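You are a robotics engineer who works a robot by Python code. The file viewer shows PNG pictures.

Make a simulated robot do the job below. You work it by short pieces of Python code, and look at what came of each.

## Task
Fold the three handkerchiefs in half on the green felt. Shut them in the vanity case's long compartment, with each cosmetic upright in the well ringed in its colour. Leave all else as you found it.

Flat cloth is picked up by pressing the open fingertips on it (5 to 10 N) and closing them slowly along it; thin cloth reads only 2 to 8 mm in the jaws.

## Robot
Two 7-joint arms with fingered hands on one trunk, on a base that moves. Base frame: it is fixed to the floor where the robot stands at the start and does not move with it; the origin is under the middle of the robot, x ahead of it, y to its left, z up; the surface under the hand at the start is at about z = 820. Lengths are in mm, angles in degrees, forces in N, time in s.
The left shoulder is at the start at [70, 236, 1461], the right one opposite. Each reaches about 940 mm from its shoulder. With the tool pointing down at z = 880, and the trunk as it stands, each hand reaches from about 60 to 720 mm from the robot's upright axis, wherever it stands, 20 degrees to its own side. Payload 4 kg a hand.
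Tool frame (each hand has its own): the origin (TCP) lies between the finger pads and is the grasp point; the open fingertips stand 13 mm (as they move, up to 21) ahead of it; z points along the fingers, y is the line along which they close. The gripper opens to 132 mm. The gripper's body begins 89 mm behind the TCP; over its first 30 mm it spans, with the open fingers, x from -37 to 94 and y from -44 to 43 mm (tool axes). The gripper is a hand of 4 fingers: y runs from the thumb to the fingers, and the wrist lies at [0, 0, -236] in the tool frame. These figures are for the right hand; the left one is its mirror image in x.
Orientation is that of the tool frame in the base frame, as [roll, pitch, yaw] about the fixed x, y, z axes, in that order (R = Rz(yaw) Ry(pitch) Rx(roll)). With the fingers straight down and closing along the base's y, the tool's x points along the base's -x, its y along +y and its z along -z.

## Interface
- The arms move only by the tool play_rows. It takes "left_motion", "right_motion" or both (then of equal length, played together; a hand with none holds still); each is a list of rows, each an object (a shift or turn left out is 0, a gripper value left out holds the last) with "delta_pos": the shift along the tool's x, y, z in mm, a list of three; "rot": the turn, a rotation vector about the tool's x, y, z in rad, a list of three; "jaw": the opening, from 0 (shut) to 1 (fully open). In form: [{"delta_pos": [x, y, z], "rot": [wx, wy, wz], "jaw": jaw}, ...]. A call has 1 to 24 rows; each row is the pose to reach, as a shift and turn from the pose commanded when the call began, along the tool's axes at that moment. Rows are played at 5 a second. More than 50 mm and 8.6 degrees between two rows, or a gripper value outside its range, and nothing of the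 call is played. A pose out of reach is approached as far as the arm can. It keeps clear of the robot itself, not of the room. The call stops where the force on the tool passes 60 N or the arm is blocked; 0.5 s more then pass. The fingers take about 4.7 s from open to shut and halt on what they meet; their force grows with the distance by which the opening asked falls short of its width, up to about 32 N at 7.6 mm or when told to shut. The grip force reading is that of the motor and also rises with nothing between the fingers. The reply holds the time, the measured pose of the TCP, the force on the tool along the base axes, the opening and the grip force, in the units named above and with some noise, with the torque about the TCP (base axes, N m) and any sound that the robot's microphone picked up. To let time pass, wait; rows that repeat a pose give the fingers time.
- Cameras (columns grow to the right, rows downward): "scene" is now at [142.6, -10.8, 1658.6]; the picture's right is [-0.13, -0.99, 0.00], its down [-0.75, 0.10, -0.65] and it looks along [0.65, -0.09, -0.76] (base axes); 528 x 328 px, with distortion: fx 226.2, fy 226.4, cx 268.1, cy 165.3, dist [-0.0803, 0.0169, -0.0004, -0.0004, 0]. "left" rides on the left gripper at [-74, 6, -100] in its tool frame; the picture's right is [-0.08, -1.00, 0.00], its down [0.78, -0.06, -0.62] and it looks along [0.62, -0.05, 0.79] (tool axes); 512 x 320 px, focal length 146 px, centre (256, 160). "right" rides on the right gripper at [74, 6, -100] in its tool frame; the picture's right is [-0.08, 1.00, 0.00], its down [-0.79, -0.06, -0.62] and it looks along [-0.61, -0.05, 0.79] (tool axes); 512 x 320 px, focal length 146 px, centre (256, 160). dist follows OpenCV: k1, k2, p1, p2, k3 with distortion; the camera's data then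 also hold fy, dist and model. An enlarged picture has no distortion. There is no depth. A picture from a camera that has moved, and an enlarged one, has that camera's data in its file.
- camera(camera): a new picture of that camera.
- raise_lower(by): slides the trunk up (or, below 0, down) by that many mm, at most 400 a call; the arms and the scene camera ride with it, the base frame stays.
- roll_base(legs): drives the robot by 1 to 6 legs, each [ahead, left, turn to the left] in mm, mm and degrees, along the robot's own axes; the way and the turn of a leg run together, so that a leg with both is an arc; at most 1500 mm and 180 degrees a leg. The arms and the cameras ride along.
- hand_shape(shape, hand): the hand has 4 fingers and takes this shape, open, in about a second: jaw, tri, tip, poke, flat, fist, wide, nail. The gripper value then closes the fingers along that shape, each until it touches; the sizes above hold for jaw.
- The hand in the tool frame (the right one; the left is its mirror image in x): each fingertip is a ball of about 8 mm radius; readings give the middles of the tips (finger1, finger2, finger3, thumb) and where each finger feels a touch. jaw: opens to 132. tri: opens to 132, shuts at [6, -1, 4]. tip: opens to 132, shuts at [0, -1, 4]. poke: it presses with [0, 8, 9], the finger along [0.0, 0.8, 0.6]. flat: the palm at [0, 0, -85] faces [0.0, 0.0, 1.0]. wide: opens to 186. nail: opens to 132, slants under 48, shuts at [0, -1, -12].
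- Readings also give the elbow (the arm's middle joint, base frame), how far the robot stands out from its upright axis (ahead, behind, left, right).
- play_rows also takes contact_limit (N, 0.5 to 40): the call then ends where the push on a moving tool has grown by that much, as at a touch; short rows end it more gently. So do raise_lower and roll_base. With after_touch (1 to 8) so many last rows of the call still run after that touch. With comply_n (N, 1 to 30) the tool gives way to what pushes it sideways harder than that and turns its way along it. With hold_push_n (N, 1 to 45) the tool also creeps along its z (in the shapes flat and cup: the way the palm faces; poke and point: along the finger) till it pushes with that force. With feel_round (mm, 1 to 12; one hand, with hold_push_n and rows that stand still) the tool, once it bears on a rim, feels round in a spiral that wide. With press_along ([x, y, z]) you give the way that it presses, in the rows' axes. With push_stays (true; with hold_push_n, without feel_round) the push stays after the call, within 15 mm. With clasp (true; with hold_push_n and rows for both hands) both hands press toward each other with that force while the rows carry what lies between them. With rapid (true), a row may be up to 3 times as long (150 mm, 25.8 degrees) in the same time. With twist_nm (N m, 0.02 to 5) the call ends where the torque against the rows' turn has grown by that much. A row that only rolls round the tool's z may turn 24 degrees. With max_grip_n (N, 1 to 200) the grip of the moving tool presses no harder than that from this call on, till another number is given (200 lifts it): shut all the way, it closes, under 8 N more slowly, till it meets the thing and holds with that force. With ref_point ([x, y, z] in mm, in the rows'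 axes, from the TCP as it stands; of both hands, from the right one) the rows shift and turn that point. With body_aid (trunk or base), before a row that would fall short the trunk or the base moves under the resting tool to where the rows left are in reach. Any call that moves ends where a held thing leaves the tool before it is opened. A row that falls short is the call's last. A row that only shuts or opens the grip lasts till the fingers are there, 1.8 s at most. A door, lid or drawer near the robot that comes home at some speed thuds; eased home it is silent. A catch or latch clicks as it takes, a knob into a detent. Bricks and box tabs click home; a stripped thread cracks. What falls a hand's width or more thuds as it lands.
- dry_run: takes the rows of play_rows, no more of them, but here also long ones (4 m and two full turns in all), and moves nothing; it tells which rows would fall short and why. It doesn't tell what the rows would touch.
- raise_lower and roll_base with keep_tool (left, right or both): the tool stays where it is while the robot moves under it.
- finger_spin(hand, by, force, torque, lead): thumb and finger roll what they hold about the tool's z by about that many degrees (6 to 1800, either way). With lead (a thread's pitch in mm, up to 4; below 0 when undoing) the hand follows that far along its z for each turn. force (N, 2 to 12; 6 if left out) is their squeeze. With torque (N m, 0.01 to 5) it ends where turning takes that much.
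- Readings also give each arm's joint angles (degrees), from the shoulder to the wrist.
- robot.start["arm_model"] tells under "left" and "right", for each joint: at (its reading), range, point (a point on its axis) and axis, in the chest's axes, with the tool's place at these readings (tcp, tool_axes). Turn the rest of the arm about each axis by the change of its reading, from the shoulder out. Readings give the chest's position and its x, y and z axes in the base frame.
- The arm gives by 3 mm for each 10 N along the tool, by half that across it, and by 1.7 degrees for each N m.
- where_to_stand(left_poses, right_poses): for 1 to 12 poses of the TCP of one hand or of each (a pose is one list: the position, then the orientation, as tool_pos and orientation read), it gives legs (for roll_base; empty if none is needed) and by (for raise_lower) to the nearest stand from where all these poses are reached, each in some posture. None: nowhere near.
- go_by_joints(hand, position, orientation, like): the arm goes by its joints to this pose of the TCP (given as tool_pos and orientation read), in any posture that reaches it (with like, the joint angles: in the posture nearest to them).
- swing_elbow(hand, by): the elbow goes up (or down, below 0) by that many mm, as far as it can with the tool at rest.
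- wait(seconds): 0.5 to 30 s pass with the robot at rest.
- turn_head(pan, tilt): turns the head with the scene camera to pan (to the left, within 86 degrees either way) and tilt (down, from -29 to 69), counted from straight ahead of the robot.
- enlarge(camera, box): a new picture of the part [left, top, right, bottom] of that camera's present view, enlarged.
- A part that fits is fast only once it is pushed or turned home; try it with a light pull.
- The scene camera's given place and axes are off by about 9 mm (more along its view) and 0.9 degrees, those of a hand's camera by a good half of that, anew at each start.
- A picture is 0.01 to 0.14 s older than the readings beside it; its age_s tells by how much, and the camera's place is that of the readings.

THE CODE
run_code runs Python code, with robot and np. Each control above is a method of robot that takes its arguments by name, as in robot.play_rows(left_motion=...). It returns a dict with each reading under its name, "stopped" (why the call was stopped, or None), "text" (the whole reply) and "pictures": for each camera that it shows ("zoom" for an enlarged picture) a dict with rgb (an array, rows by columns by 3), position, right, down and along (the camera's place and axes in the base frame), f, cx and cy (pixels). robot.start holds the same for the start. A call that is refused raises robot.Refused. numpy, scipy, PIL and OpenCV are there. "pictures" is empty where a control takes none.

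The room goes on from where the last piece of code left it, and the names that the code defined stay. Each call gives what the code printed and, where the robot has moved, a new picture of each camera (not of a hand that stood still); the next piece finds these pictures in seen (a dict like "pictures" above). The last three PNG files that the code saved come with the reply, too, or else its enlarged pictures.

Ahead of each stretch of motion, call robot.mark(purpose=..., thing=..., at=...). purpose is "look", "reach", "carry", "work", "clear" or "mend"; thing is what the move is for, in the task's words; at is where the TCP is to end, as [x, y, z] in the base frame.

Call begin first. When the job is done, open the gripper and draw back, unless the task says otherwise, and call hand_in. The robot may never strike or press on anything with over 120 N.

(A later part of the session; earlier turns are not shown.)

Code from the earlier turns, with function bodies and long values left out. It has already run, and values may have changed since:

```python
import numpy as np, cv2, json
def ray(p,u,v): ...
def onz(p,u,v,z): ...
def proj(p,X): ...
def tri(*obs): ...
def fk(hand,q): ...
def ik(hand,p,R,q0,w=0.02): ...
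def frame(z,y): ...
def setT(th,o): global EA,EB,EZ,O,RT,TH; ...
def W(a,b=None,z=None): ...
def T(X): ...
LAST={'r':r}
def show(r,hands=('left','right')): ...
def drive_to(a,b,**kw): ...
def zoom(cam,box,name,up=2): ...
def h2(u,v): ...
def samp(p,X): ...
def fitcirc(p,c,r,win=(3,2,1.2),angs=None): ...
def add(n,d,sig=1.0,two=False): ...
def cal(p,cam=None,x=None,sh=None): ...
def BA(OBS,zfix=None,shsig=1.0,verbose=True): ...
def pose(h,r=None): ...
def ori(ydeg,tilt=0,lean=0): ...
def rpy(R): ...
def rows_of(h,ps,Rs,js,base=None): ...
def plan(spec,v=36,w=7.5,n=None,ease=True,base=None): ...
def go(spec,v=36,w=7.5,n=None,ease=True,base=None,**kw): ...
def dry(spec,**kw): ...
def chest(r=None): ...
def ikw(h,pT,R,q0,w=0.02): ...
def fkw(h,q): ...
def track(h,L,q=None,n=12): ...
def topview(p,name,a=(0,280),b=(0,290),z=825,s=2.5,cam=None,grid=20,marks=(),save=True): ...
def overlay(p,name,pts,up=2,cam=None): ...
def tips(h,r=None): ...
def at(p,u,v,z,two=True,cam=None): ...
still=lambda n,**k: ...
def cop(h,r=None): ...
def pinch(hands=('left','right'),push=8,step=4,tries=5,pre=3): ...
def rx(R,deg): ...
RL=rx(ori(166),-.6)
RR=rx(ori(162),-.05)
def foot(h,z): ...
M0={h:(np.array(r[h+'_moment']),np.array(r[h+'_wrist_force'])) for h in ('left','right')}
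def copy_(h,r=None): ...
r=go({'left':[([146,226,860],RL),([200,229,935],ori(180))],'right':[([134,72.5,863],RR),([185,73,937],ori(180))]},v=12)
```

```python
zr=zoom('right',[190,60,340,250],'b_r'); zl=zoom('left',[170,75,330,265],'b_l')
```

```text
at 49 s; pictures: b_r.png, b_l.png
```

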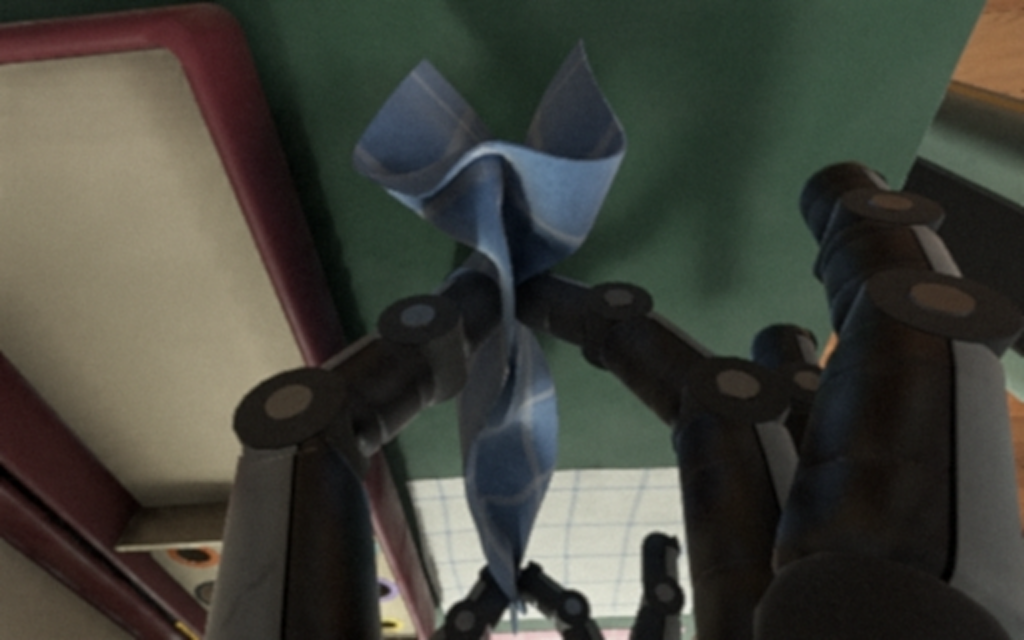

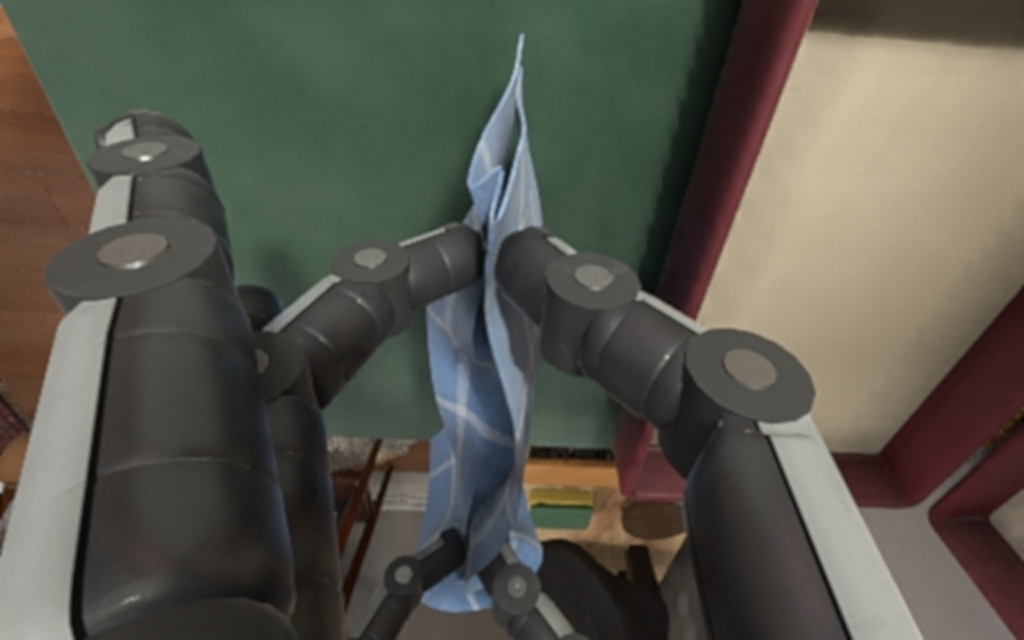

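```python
robot.mark(purpose='work',thing='blue handkerchief',at=W(115,90,850).tolist())
RL=rx(ori(180),-.6); RR=ori(180)
r=go({'left':[([255,246,918],RL),([200,247,890],RL),([128,247,846],RL)],'right':[([242,90,921],RR),([187,90,893],RR),([115,90,850],RR)]},v=16)
zr=zoom('right',[110,40,400,250],'b_r'); zl=zoom('left',[130,50,420,260],'b_l'); zs=zoom('scene',[265,225,385,328],'c_s')
```

```text
t 52.6 stopped None base [163.6, 201.1, -17.0] chest z 1461.3
  left T [128.5 247.1 846.3] rpy [179.7, 0.0, -106.9] F [ 0.1  0.1 -0.1] w 8.8 g 7.1 q [  64.   -2. -115.   76.  -60.  -19.  -12.]
  right T [115.1  89.  849.3] rpy [-179.5, -0.3, -106.7] F [-0.   0.4 -0.1] w 6.4 g 7.2 q [ -12.   -0.    4.  103.  -40.  -90. -144.]
   > left joints allow a turn about the tool's z of: [180.0, -340.0]
   > right joints allow a turn about the tool's z of: [360.0, -60.0]
at 53 s; pictures: scene, right, left, b_r.png, b_l.png, c_s.png
```

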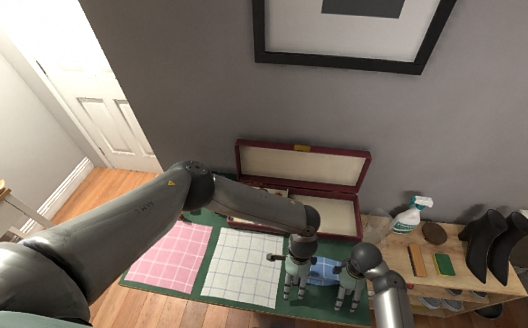

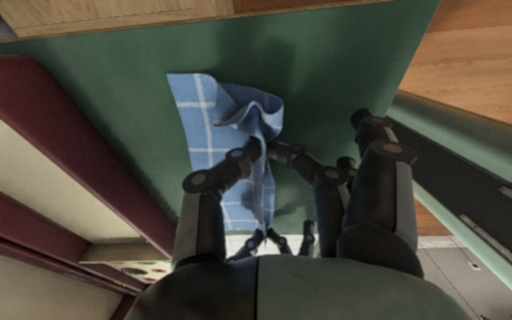

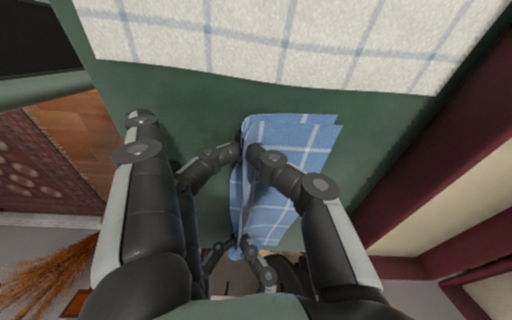

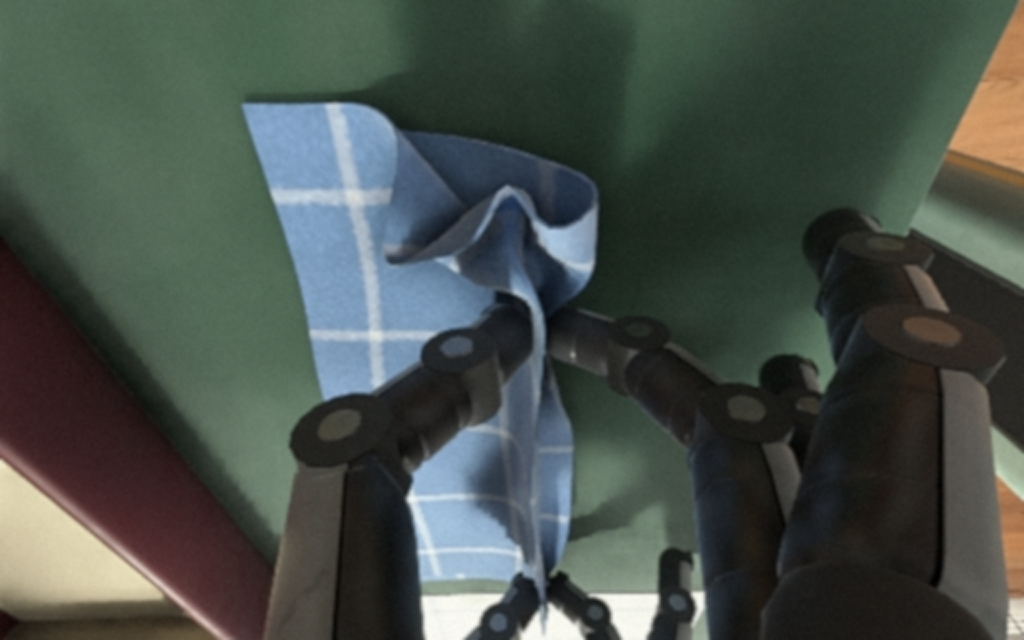

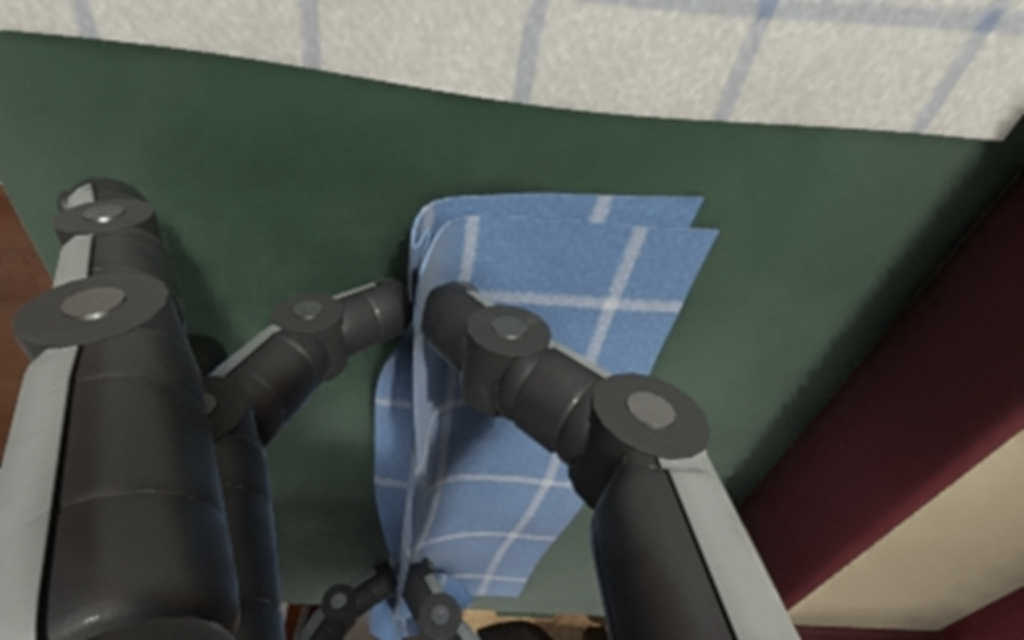

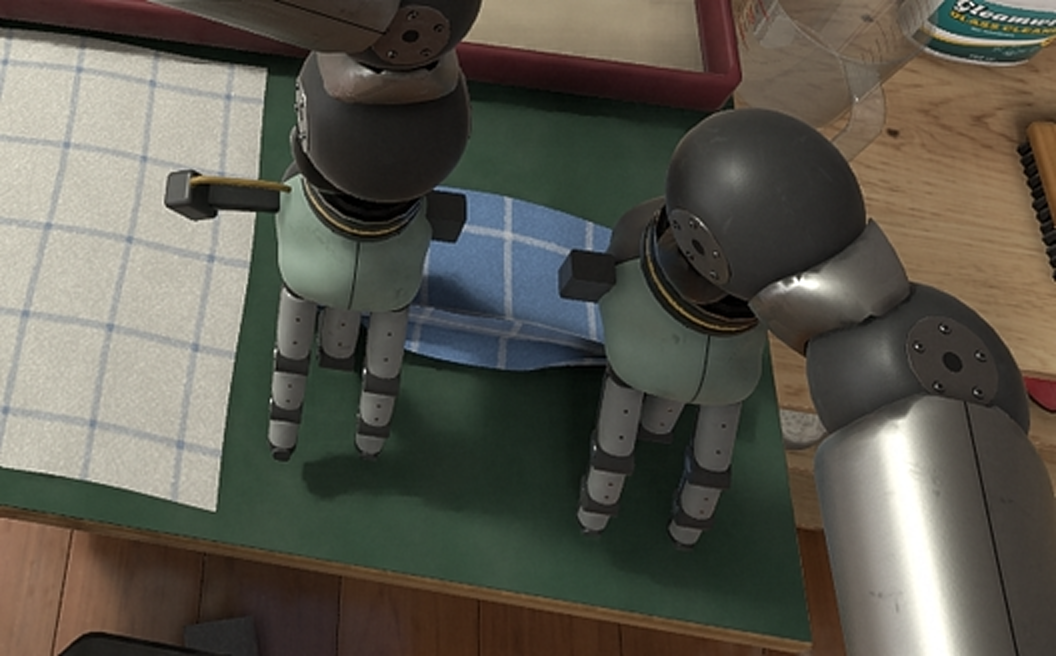

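```python
robot.mark(purpose='clear',thing='blue handkerchief',at=W(45,90,890).tolist())
r=go({'left':[([108,247,846],RL,44),([45,247,845],RL,50),([35,247,888],RL,50)],'right':[([100,89,849],RR,44),([37,89,848],RR,50),([27,89,891],RR,50)]},v=12)
zr=zoom('right',[80,40,370,250],'b_r'); zl=zoom('left',[150,50,440,260],'b_l'); zs=zoom('scene',[265,225,385,328],'c_s')
print(r['left_fingertips'],r['right_fingertips'])
```

```text
t 56.2 stopped None base [163.6, 201.2, -17.0] chest z 1461.3
  left T [ 35.5 247.1 887.9] rpy [179.3, 0.0, -107.2] F [ 0.1  0.1 -0.2] w 48.2 g 0.0 q [  64.   -0. -114.   95.  -68.  -27.    5.]
  right T [ 27.   89.2 891.9] rpy [179.7, 0.1, -107.3] F [-0.4  0.8  0. ] w 48.8 g 0.1 q [ -27.   -8.    9.  121.  -42.  -94. -149.]
   > left joints allow a turn about the tool's z of: [200.0, -170.0]
   > right joints allow a turn about the tool's z of: [360.0, -10.0]
[[-22.9, 102.9, -12.0], [-0.3, 33.5, 6.1], [23.4, 100.9, -11.7], [-0.5, -33.7, 3.9]] [[22.5, 101.5, -13.1], [0.4, 32.8, 5.0], [-23.1, 103.2, -13.0], [0.6, -33.9, 3.6]]
at 56 s; pictures: scene, right, left, b_r.png, b_l.png, c_s.png
```

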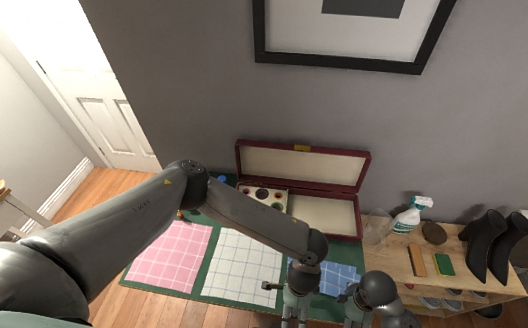

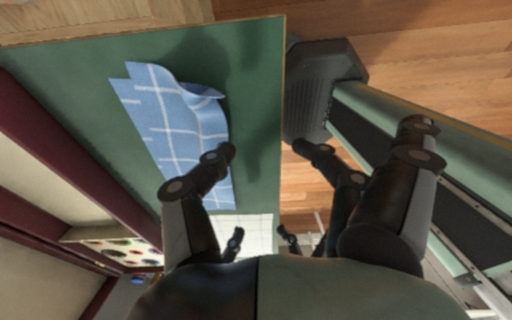

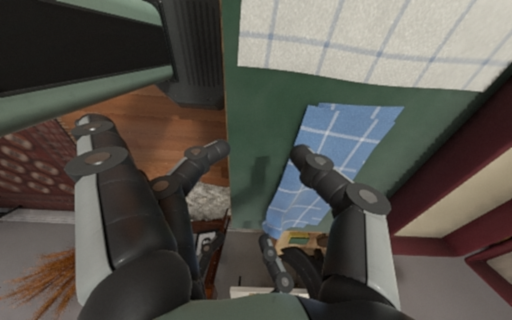

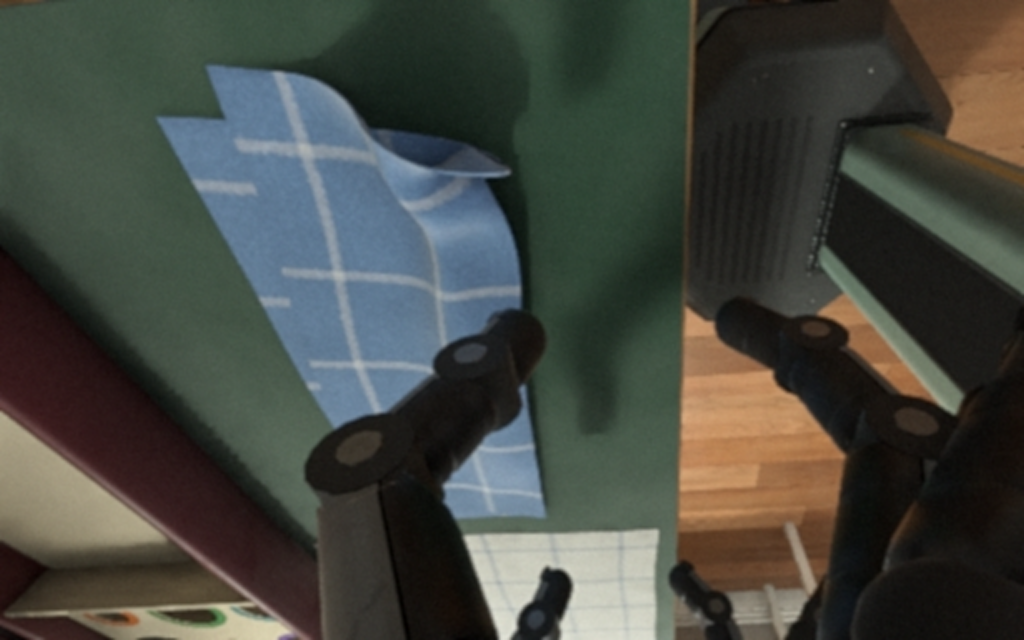

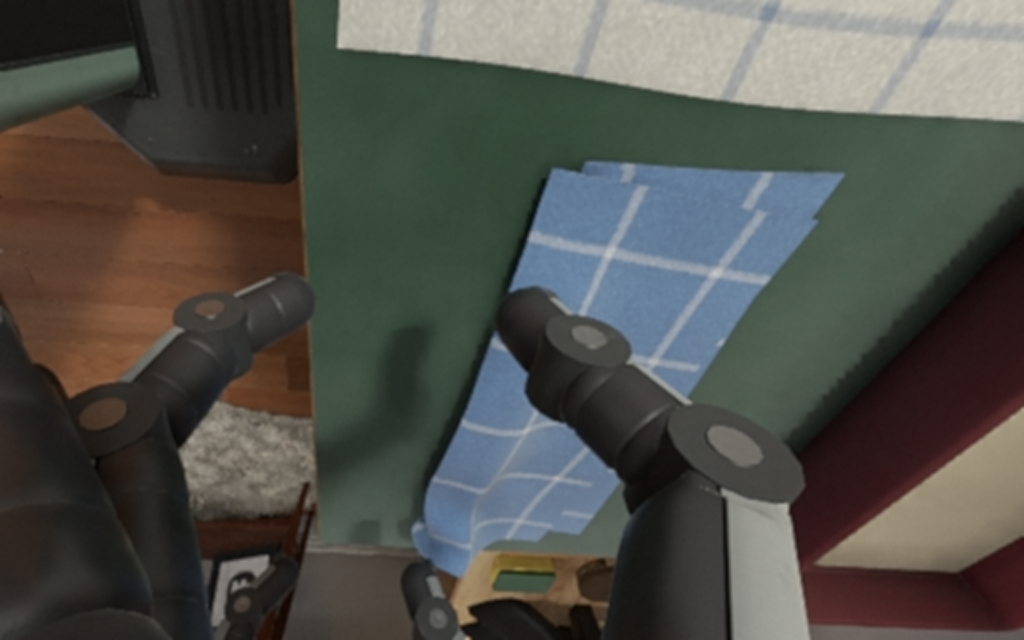

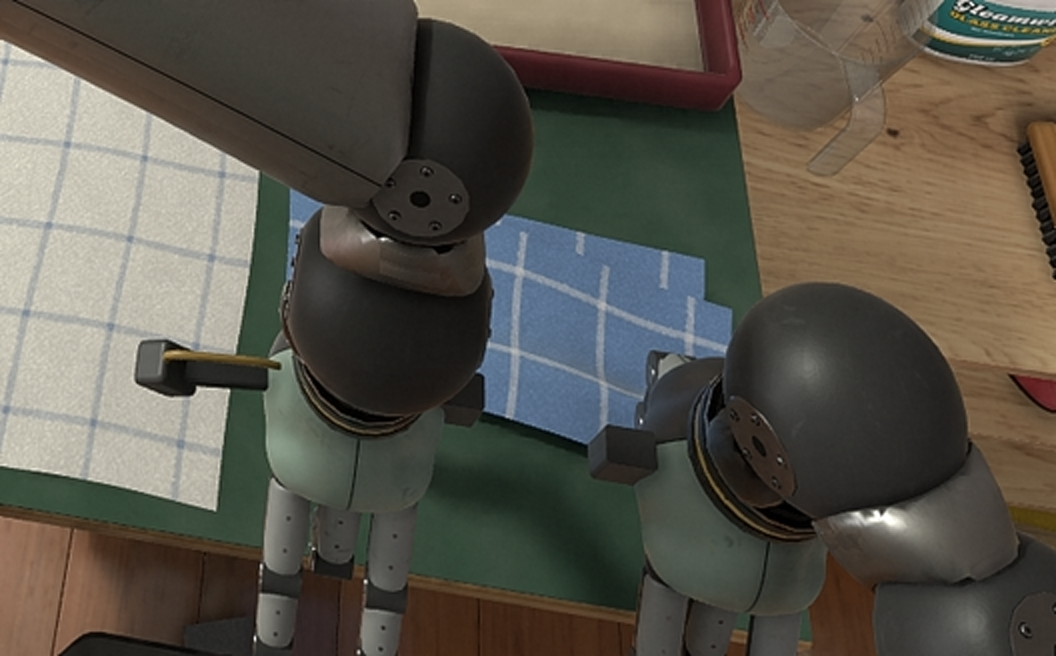

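```python
a=topview(zr,'tr',a=(20,240),b=(0,300),s=3); b=topview(zl,'tl',a=(20,240),b=(0,300),s=3,z=823.5)
print('R bottom corner',at(zr,158,117,825).round(),'top corner',at(zr,207,65,826).round(),'crease',at(zr,511,174,830).round(),at(zr,545,516,826).round())
print('L bottom corner',at(zl,845,173,823).round(),'top corner',at(zl,817,220,824).round(),'crease',at(zl,552,168,826).round(),at(zl,584,162,824).round())
zoom('left',[285,85,365,135],'c_l')
```

```text
R bottom corner [181.  30. 825.] top corner [154.  18. 826.] crease [ 65.  57. 830.] [ 91. 270. 826.]
L bottom corner [189. 280. 823.] top corner [190. 263. 824.] crease [ 83. 275. 826.] [ 95. 277. 824.]
at 56 s; pictures: tr.png, tl.png, c_l.png
```

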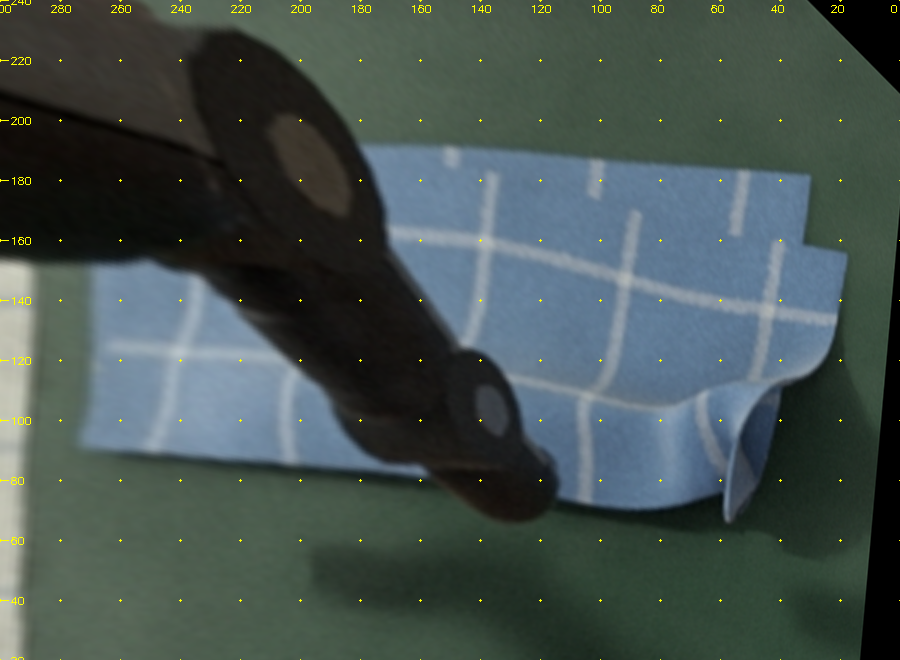

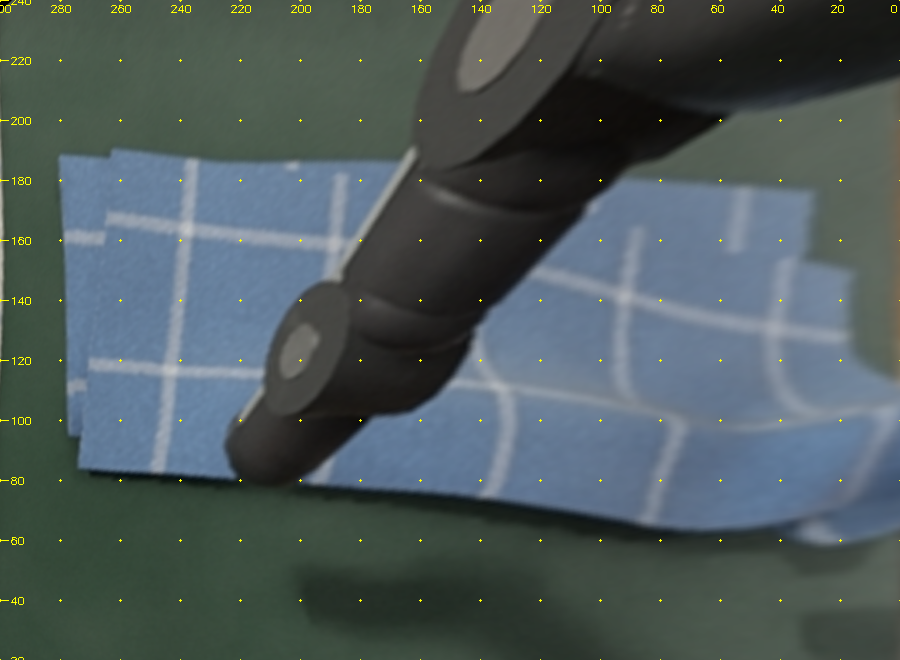

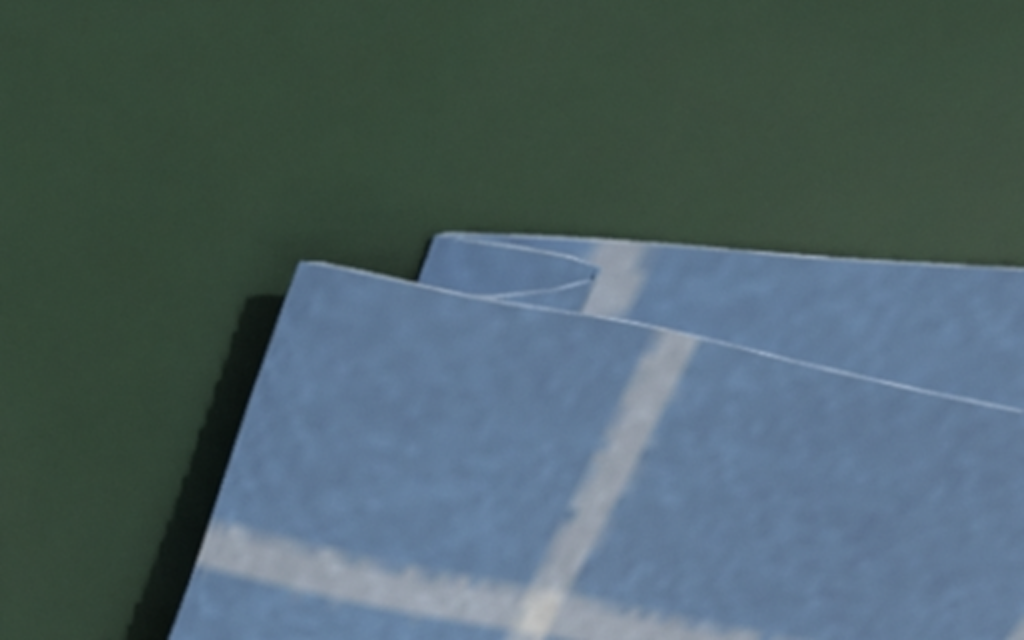

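```python
RL=rx(ori(173),-.7); RR=rx(ori(172),-.1)
robot.mark(purpose='mend',thing='blue handkerchief',at=W(135,75,839).tolist())
r=go({'left':[([145,234,872],RL,27),([155,233,840],RL,27)],'right':[([125,77,876],RR,27),([135,76,844],RR,27)]},v=22)
def zero():
    global M0
    r=LAST['r']; M0={h:(np.array(r[h+'_moment']),np.array(r[h+'_wrist_force'])) for h in ('left','right')}
zero()
r=robot.play_rows(left_motion=still(5),right_motion=still(5),hold_push_n=9); show(r)
print(copy_('left'),copy_('right'),r['left_fingertips'],r['right_fingertips'])
zr=zoom('right',[150,70,350,200],'b_r'); zl=zoom('left',[170,70,370,200],'b_l')
```

```text
t 58.5 stopped None base [163.6, 201.1, -17.0] chest z 1461.4
  left T [154.  232.3 839.8] rpy [179.0, 0.1, -114.1] F [ 0.2  0.2 -0.1] w 27.9 g 0.0 q [  64.   -6. -116.   66.  -59.  -14.  -23.]
  right T [135.3  75.6 843.8] rpy [-179.9, -0.1, -114.9] F [-0.1  0.3  0. ] w 26.4 g 0.0 q [  -9.   -0.    5.   99.  -36.  -90. -141.]
   > left joints allow a turn about the tool's z of: [170.0, -310.0]
   > right joints allow a turn about the tool's z of: [360.0, -70.0]
t 60.0 stopped None base [163.6, 201.1, -17.0] chest z 1461.4
  left T [156.  233.  835.1] rpy [179.7, 0.0, -114.0] F [ 0.9  1.8 10.5] w 27.9 g 0.1 q [  64.   -6. -116.   65.  -58.  -14.  -24.]
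  right T [135.3  76.4 838.8] rpy [-179.7, -0.2, -114.9] F [-0.8 -1.9  8.3] w 28.2 g 0.1 q [  -9.    0.    4.   98.  -36.  -88. -140.]
   > left joints allow a turn about the tool's z of: [170.0, -310.0]
   > right joints allow a turn about the tool's z of: [360.0, -80.0]
(-21.8, 10.6) (-9.8, 8.3) [[-23.6, 100.7, -9.7], [0.5, 20.9, 4.8], [23.6, 98.0, -7.8], [-0.2, -23.0, 3.3]] [[22.5, 101.5, -13.1], [-0.3, 21.1, 4.3], [-23.0, 101.8, -11.5], [0.0, -22.7, 3.0]]
at 60 s; pictures: scene, right, left, b_r.png, b_l.png
```

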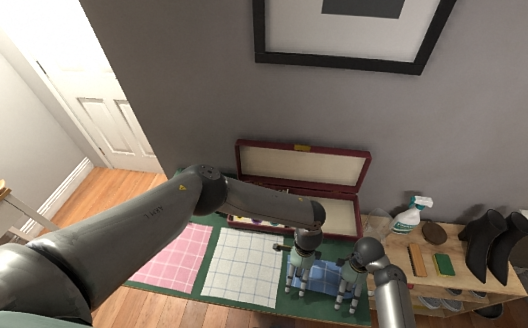

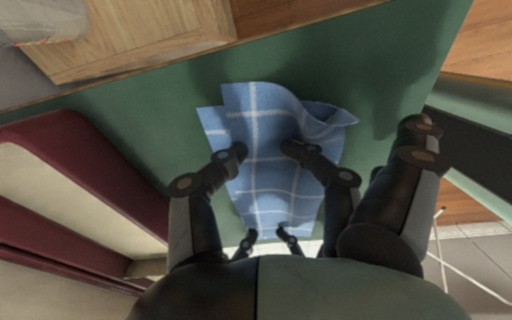

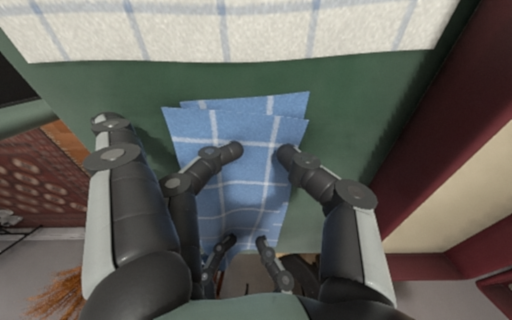

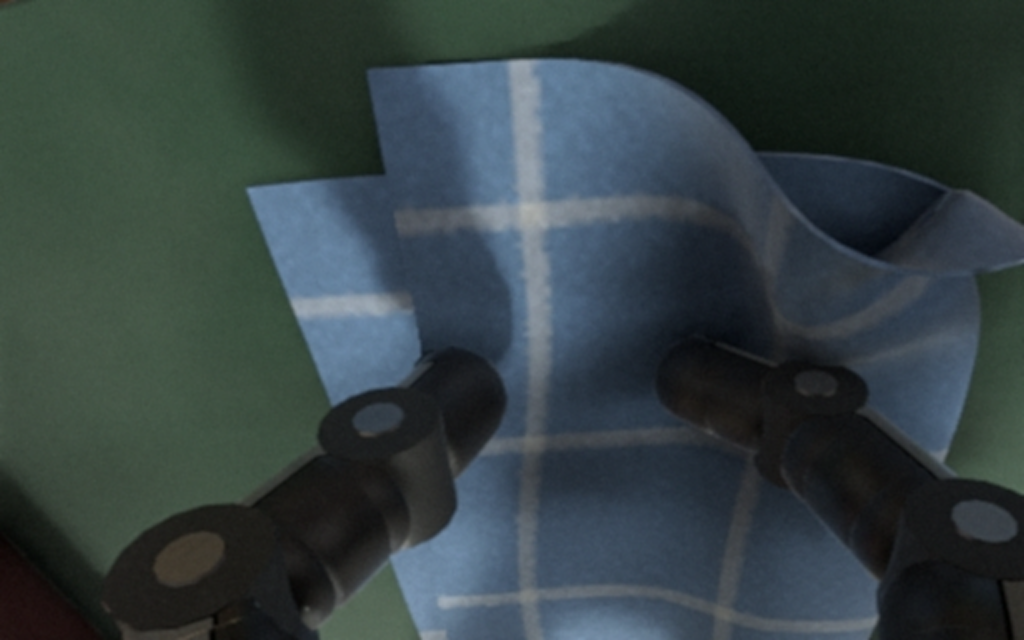

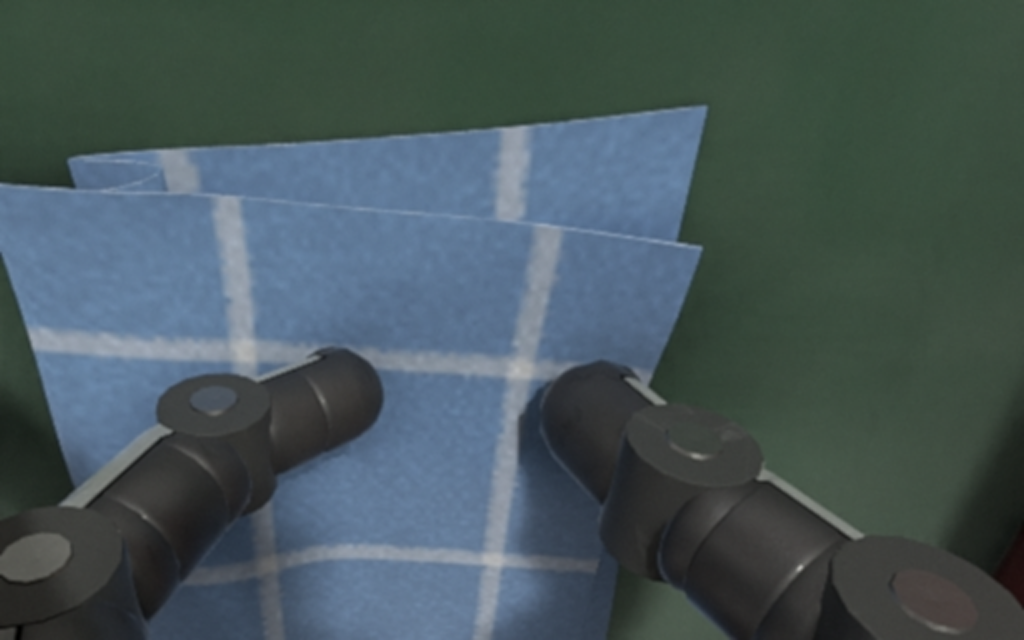

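```python
def level(hands=('left','right'),push=9,tol=8):
    m={}
    c={h:copy_(h) for h in hands}
    if max(abs(v[0]) for v in c.values())<tol: return
    for h in hands:
        y,F=c[h]; half=(LAST['r'][h+'_width']+18)/2
        deg=-y*F/1000*2.0*(1.25 if abs(y)>.85*half else 1)
        m[h+'_motion']=still(3,rot=[float(np.radians(deg)),0,0])
    r=robot.play_rows(**m,hold_push_n=push); LAST['r']=r
    print('level',c,'->',{h:copy_(h) for h in hands})
level()
robot.mark(purpose='mend',thing='blue handkerchief',at=W(135,76,838).tolist())
r=robot.play_rows(left_motion=still(4,jaw=0),right_motion=still(4,jaw=0),max_grip_n=7); show(r)
print(r['left_fingertips'],r['right_fingertips'])
zr=zoom('right',[150,70,350,200],'b_r'); zl=zoom('left',[170,70,370,200],'b_l')
```

```text
level {'left': (-21.8, 10.6), 'right': (-9.8, 8.3)} -> {'left': (-26.0, 8.1), 'right': (-16.7, 9.6)}
t 64.2 stopped None base [163.6, 201.1, -17.0] chest z 1461.2
  left T [156.2 232.7 835.2] rpy [-179.9, 0.0, -114.0] F [2.3 0.3 5.6] w 4.4 g 6.8 q [  64.   -6. -116.   66.  -58.  -15.  -23.]
  right T [136.9  77.  838.4] rpy [-179.4, 0.0, -114.8] F [ 2.3 -0.   6.9] w 4.2 g 7.0 q [  -9.    1.    4.   98.  -36.  -88. -140.]
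   > left joints allow a turn about the tool's z of: [170.0, -310.0]
   > right joints allow a turn about the tool's z of: [360.0, -80.0]
[[-23.1, 76.7, 4.5], [-0.5, -0.2, 4.0], [22.8, 79.1, 2.8], [-0.4, -17.9, 2.8]] [[22.6, 87.2, 0.0], [0.3, -0.5, 3.6], [-22.7, 84.1, 2.0], [0.2, -17.2, 3.3]]
at 64 s; pictures: scene, right, left, b_r.png, b_l.png
```

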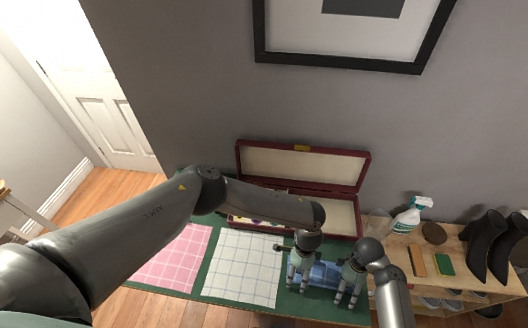

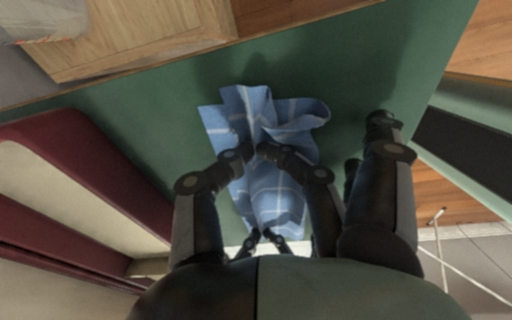

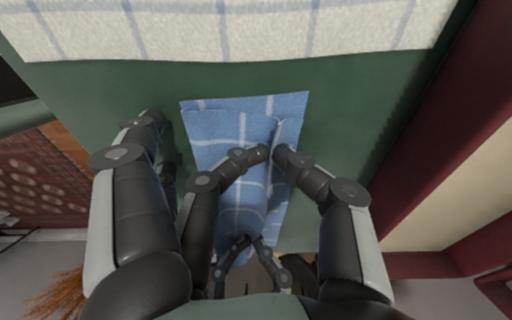

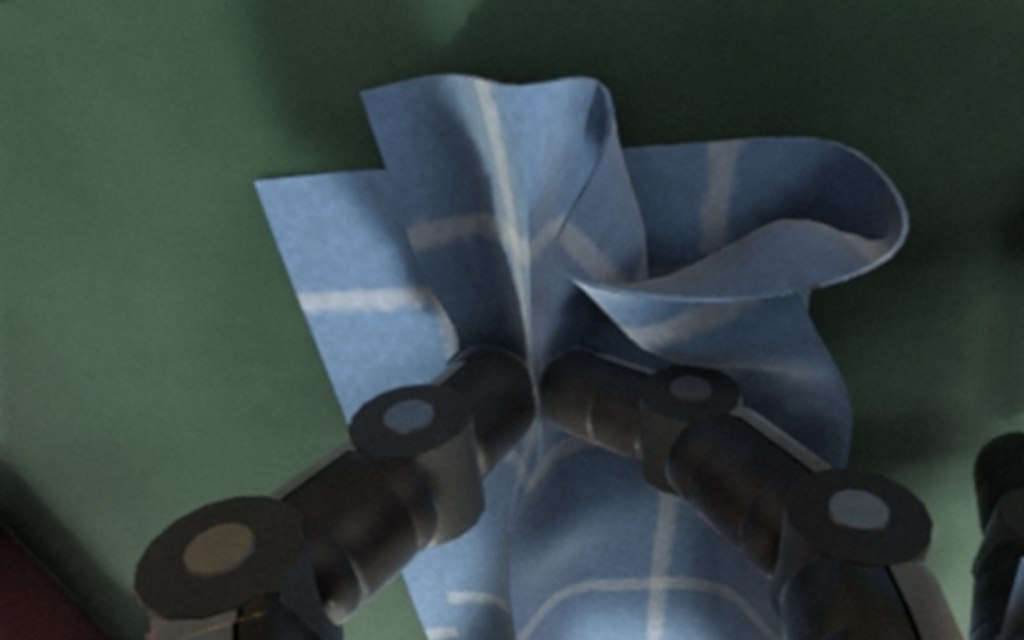

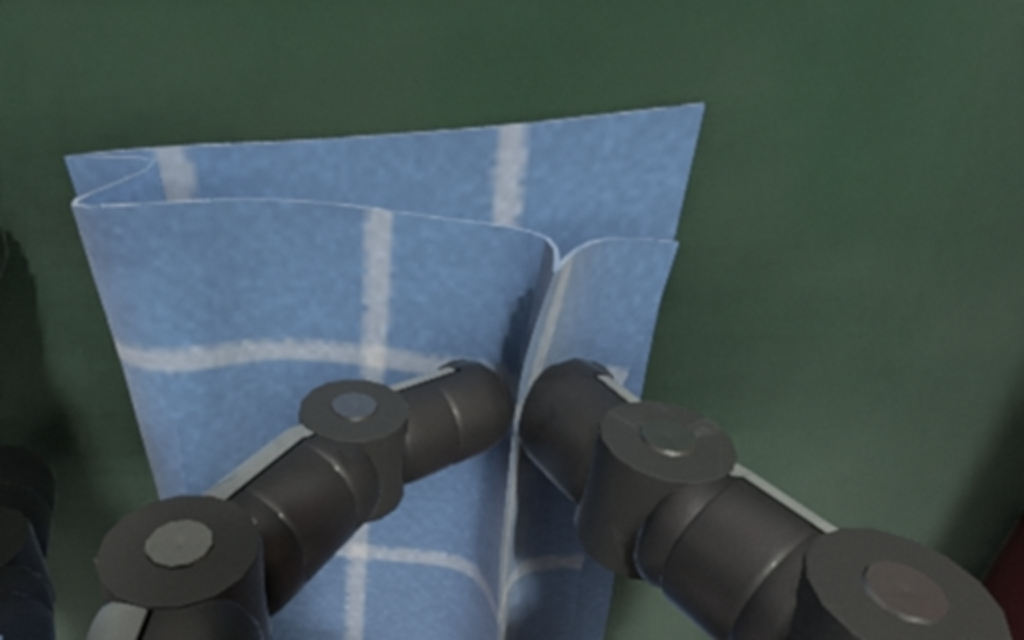

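```python
RL=rx(ori(180),-.6); RR=ori(180)
robot.mark(purpose='mend',thing='blue handkerchief',at=W(38,88,938).tolist())
r=go({'left':[([150,235,858],None),([95,245,912],RL),([38,247,936],RL)],'right':[([132,79,861],None),([88,86,915],RR),([36,88,939],RR)]},v=16)
zr=zoom('right',[110,40,400,250],'b_r'); zl=zoom('left',[130,50,420,260],'b_l')
```

```text
t 67.5 stopped None base [163.6, 201.2, -17.0] chest z 1461.7
  left T [ 36.6 247.8 933.7] rpy [179.3, 0.0, -107.4] F [ 0.1  0.  -0.2] w 3.7 g 6.7 q [  71.   -1. -113.  102.  -72.  -23.   12.]
  right T [ 34.5  87.6 936.7] rpy [179.2, 0.1, -107.4] F [-0.1 -0.2  0.1] w 3.1 g 7.3 q [ -26.  -10.    6.  127.  -28. -102. -162.]
   > left joints allow a turn about the tool's z of: [200.0, -160.0]
   > right joints allow a turn about the tool's z of: [360.0, 0.0]
at 68 s; pictures: scene, right, left, b_r.png, b_l.png
```

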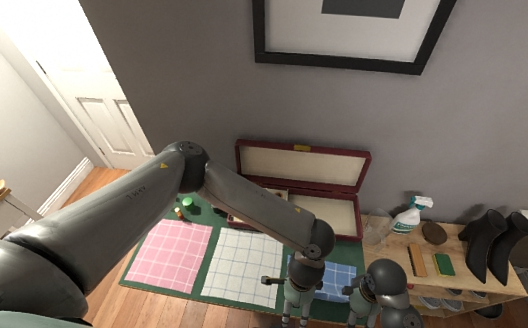

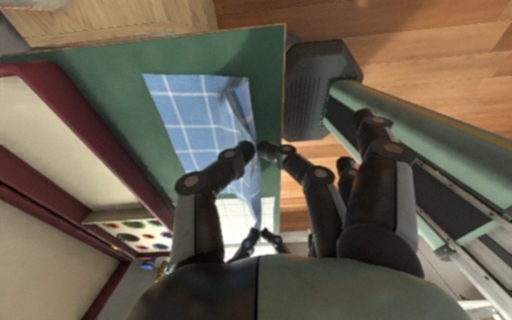

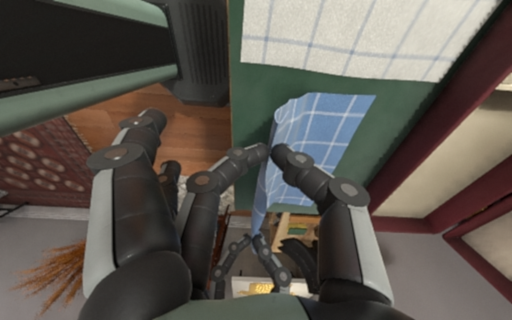

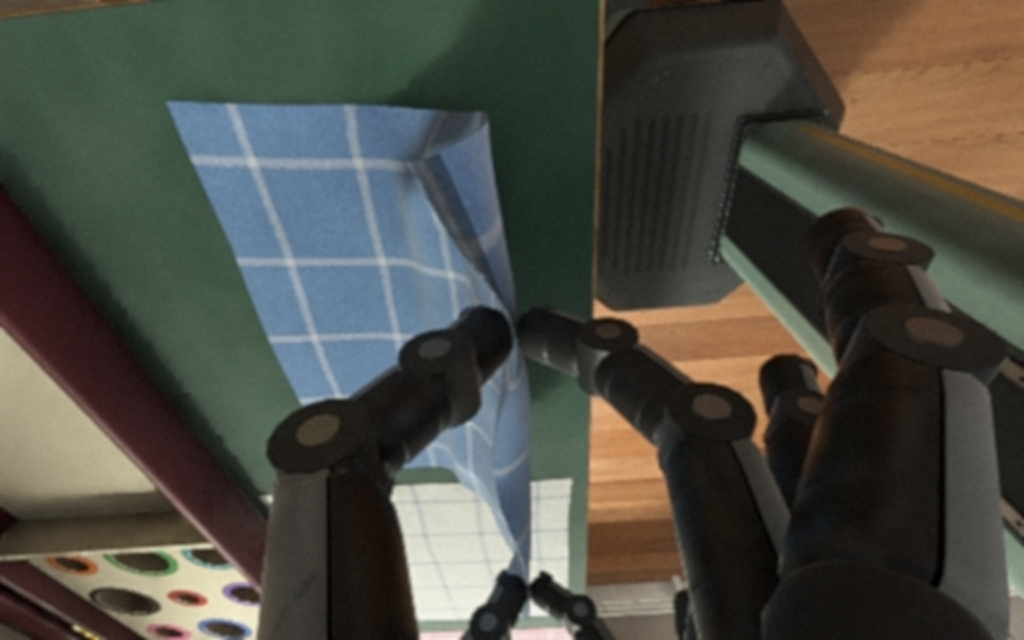

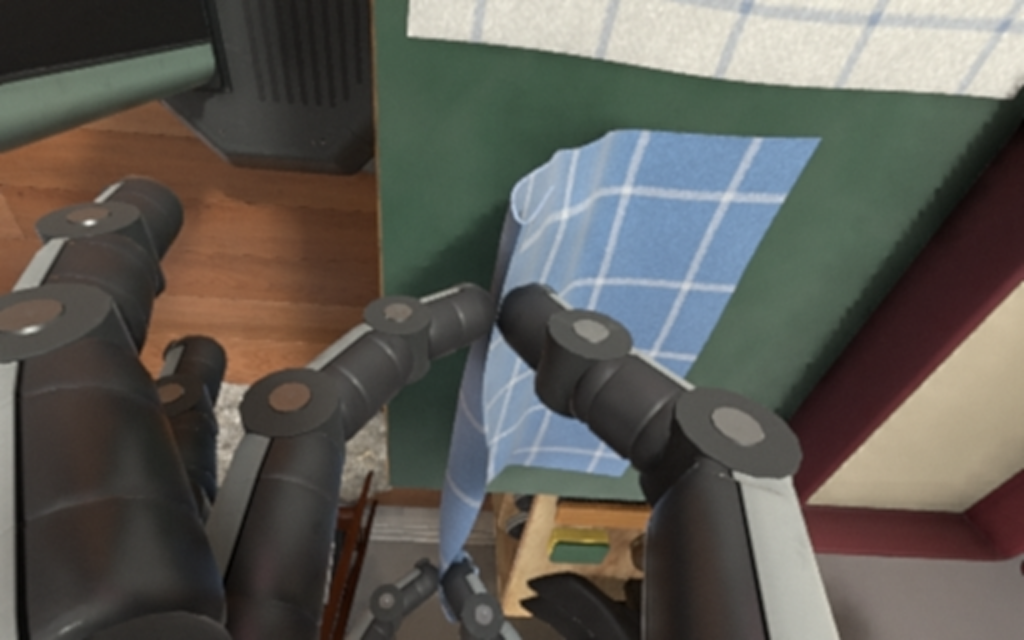

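```python
r=LAST['r']; show(r)
print('R corner',at(zr,167,101,825).round(1),'stripes',at(zr,191,160,825).round(1),at(zr,237,262,825).round(1),at(zr,270,340,825).round(1))
print('L corner',at(zl,821,139,823).round(1),'stripes',at(zl,785,200,823).round(1),at(zl,733,291,823).round(1),at(zl,696,357,823).round(1))
zoom('left',[235,70,335,170],'c_l'); zoom('right',[200,60,300,170],'c_r')
```

```text
t 67.5 stopped None base [163.6, 201.2, -17.0] chest z 1461.7
  left T [ 36.6 247.8 933.7] rpy [179.3, 0.0, -107.4] F [ 0.1  0.  -0.2] w 3.7 g 6.7 q [  71.   -1. -113.  102.  -72.  -23.   12.]
  right T [ 34.5  87.6 936.7] rpy [179.2, 0.1, -107.4] F [-0.1 -0.2  0.1] w 3.1 g 7.3 q [ -26.  -10.    6.  127.  -28. -102. -162.]
   > left joints allow a turn about the tool's z of: [200.0, -160.0]
   > right joints allow a turn about the tool's z of: [360.0, 0.0]
R corner [181.5  29.5 825. ] stripes [183.9  52.3 825. ] [186.7 101.3 825. ] [190.8 150.1 825. ]
L corner [188.9 280.2 823. ] stripes [187.7 252.6 823. ] [186.2 201.3 823. ] [185.2 153.4 823. ]
at 68 s; pictures: c_l.png, c_r.png
```

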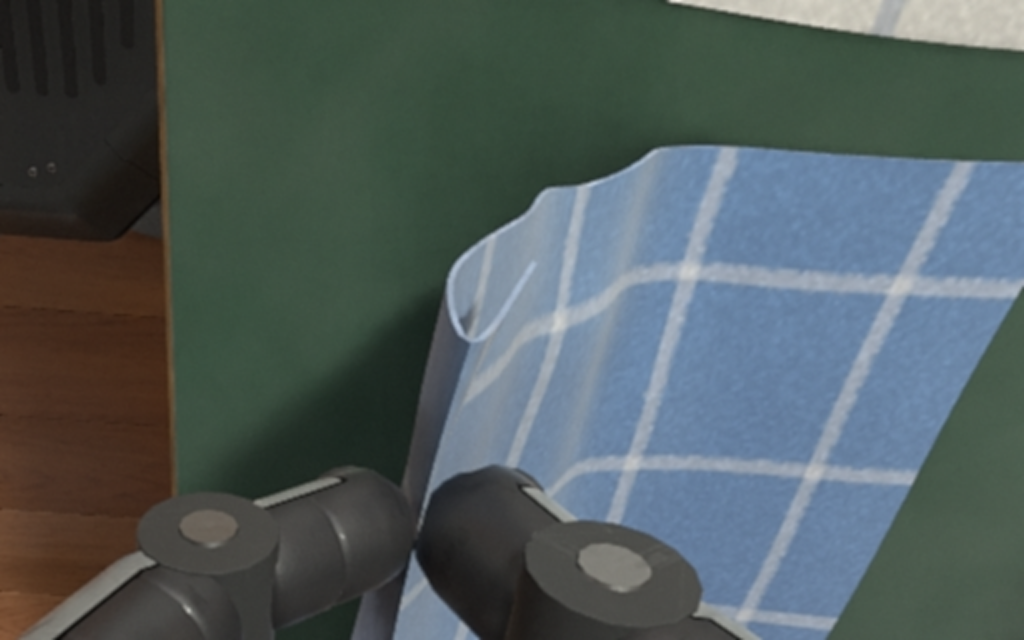

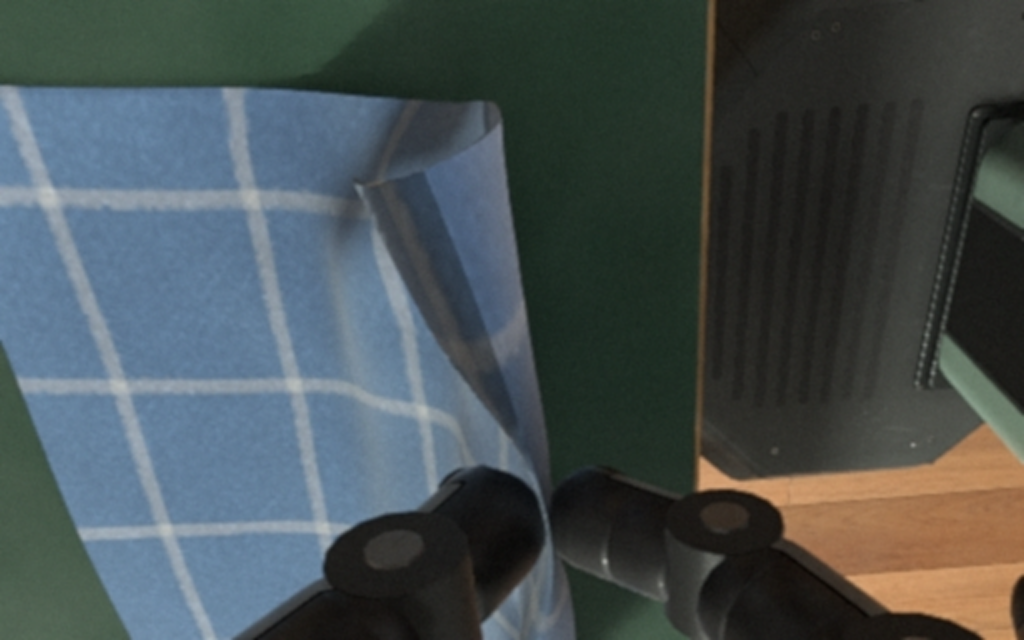

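```python
robot.mark(purpose='mend',thing='blue handkerchief',at=W(133,86.5,843).tolist())
pa=[(46,918),(100,908),(142,886),(156,868),(148,852),(133,843)]
r=go({'left':[([a+2,246.5,z-3.5],RL) for a,z in pa],'right':[([a,86.5,z],RR) for a,z in pa]},v=14)
zr=zoom('right',[130,50,370,220],'b_r'); zl=zoom('left',[150,60,390,230],'b_l')
```

```text
t 71.7 stopped None base [163.6, 201.2, -17.0] chest z 1461.5
  left T [135.3 246.8 839.4] rpy [179.3, -0.1, -106.9] F [0.3 0.2 0. ] w 3.5 g 7.3 q [  65.   -3. -117.   73.  -58.  -16.  -13.]
  right T [133.3  86.1 843.6] rpy [-179.8, -0.1, -106.7] F [-0.4 -0.1  0.2] w 3.1 g 7.3 q [ -10.    0.    1.  100.  -27.  -89. -154.]
   > left joints allow a turn about the tool's z of: [180.0, -330.0]
   > right joints allow a turn about the tool's z of: [360.0, -70.0]
at 72 s; pictures: scene, right, left, b_r.png, b_l.png
```

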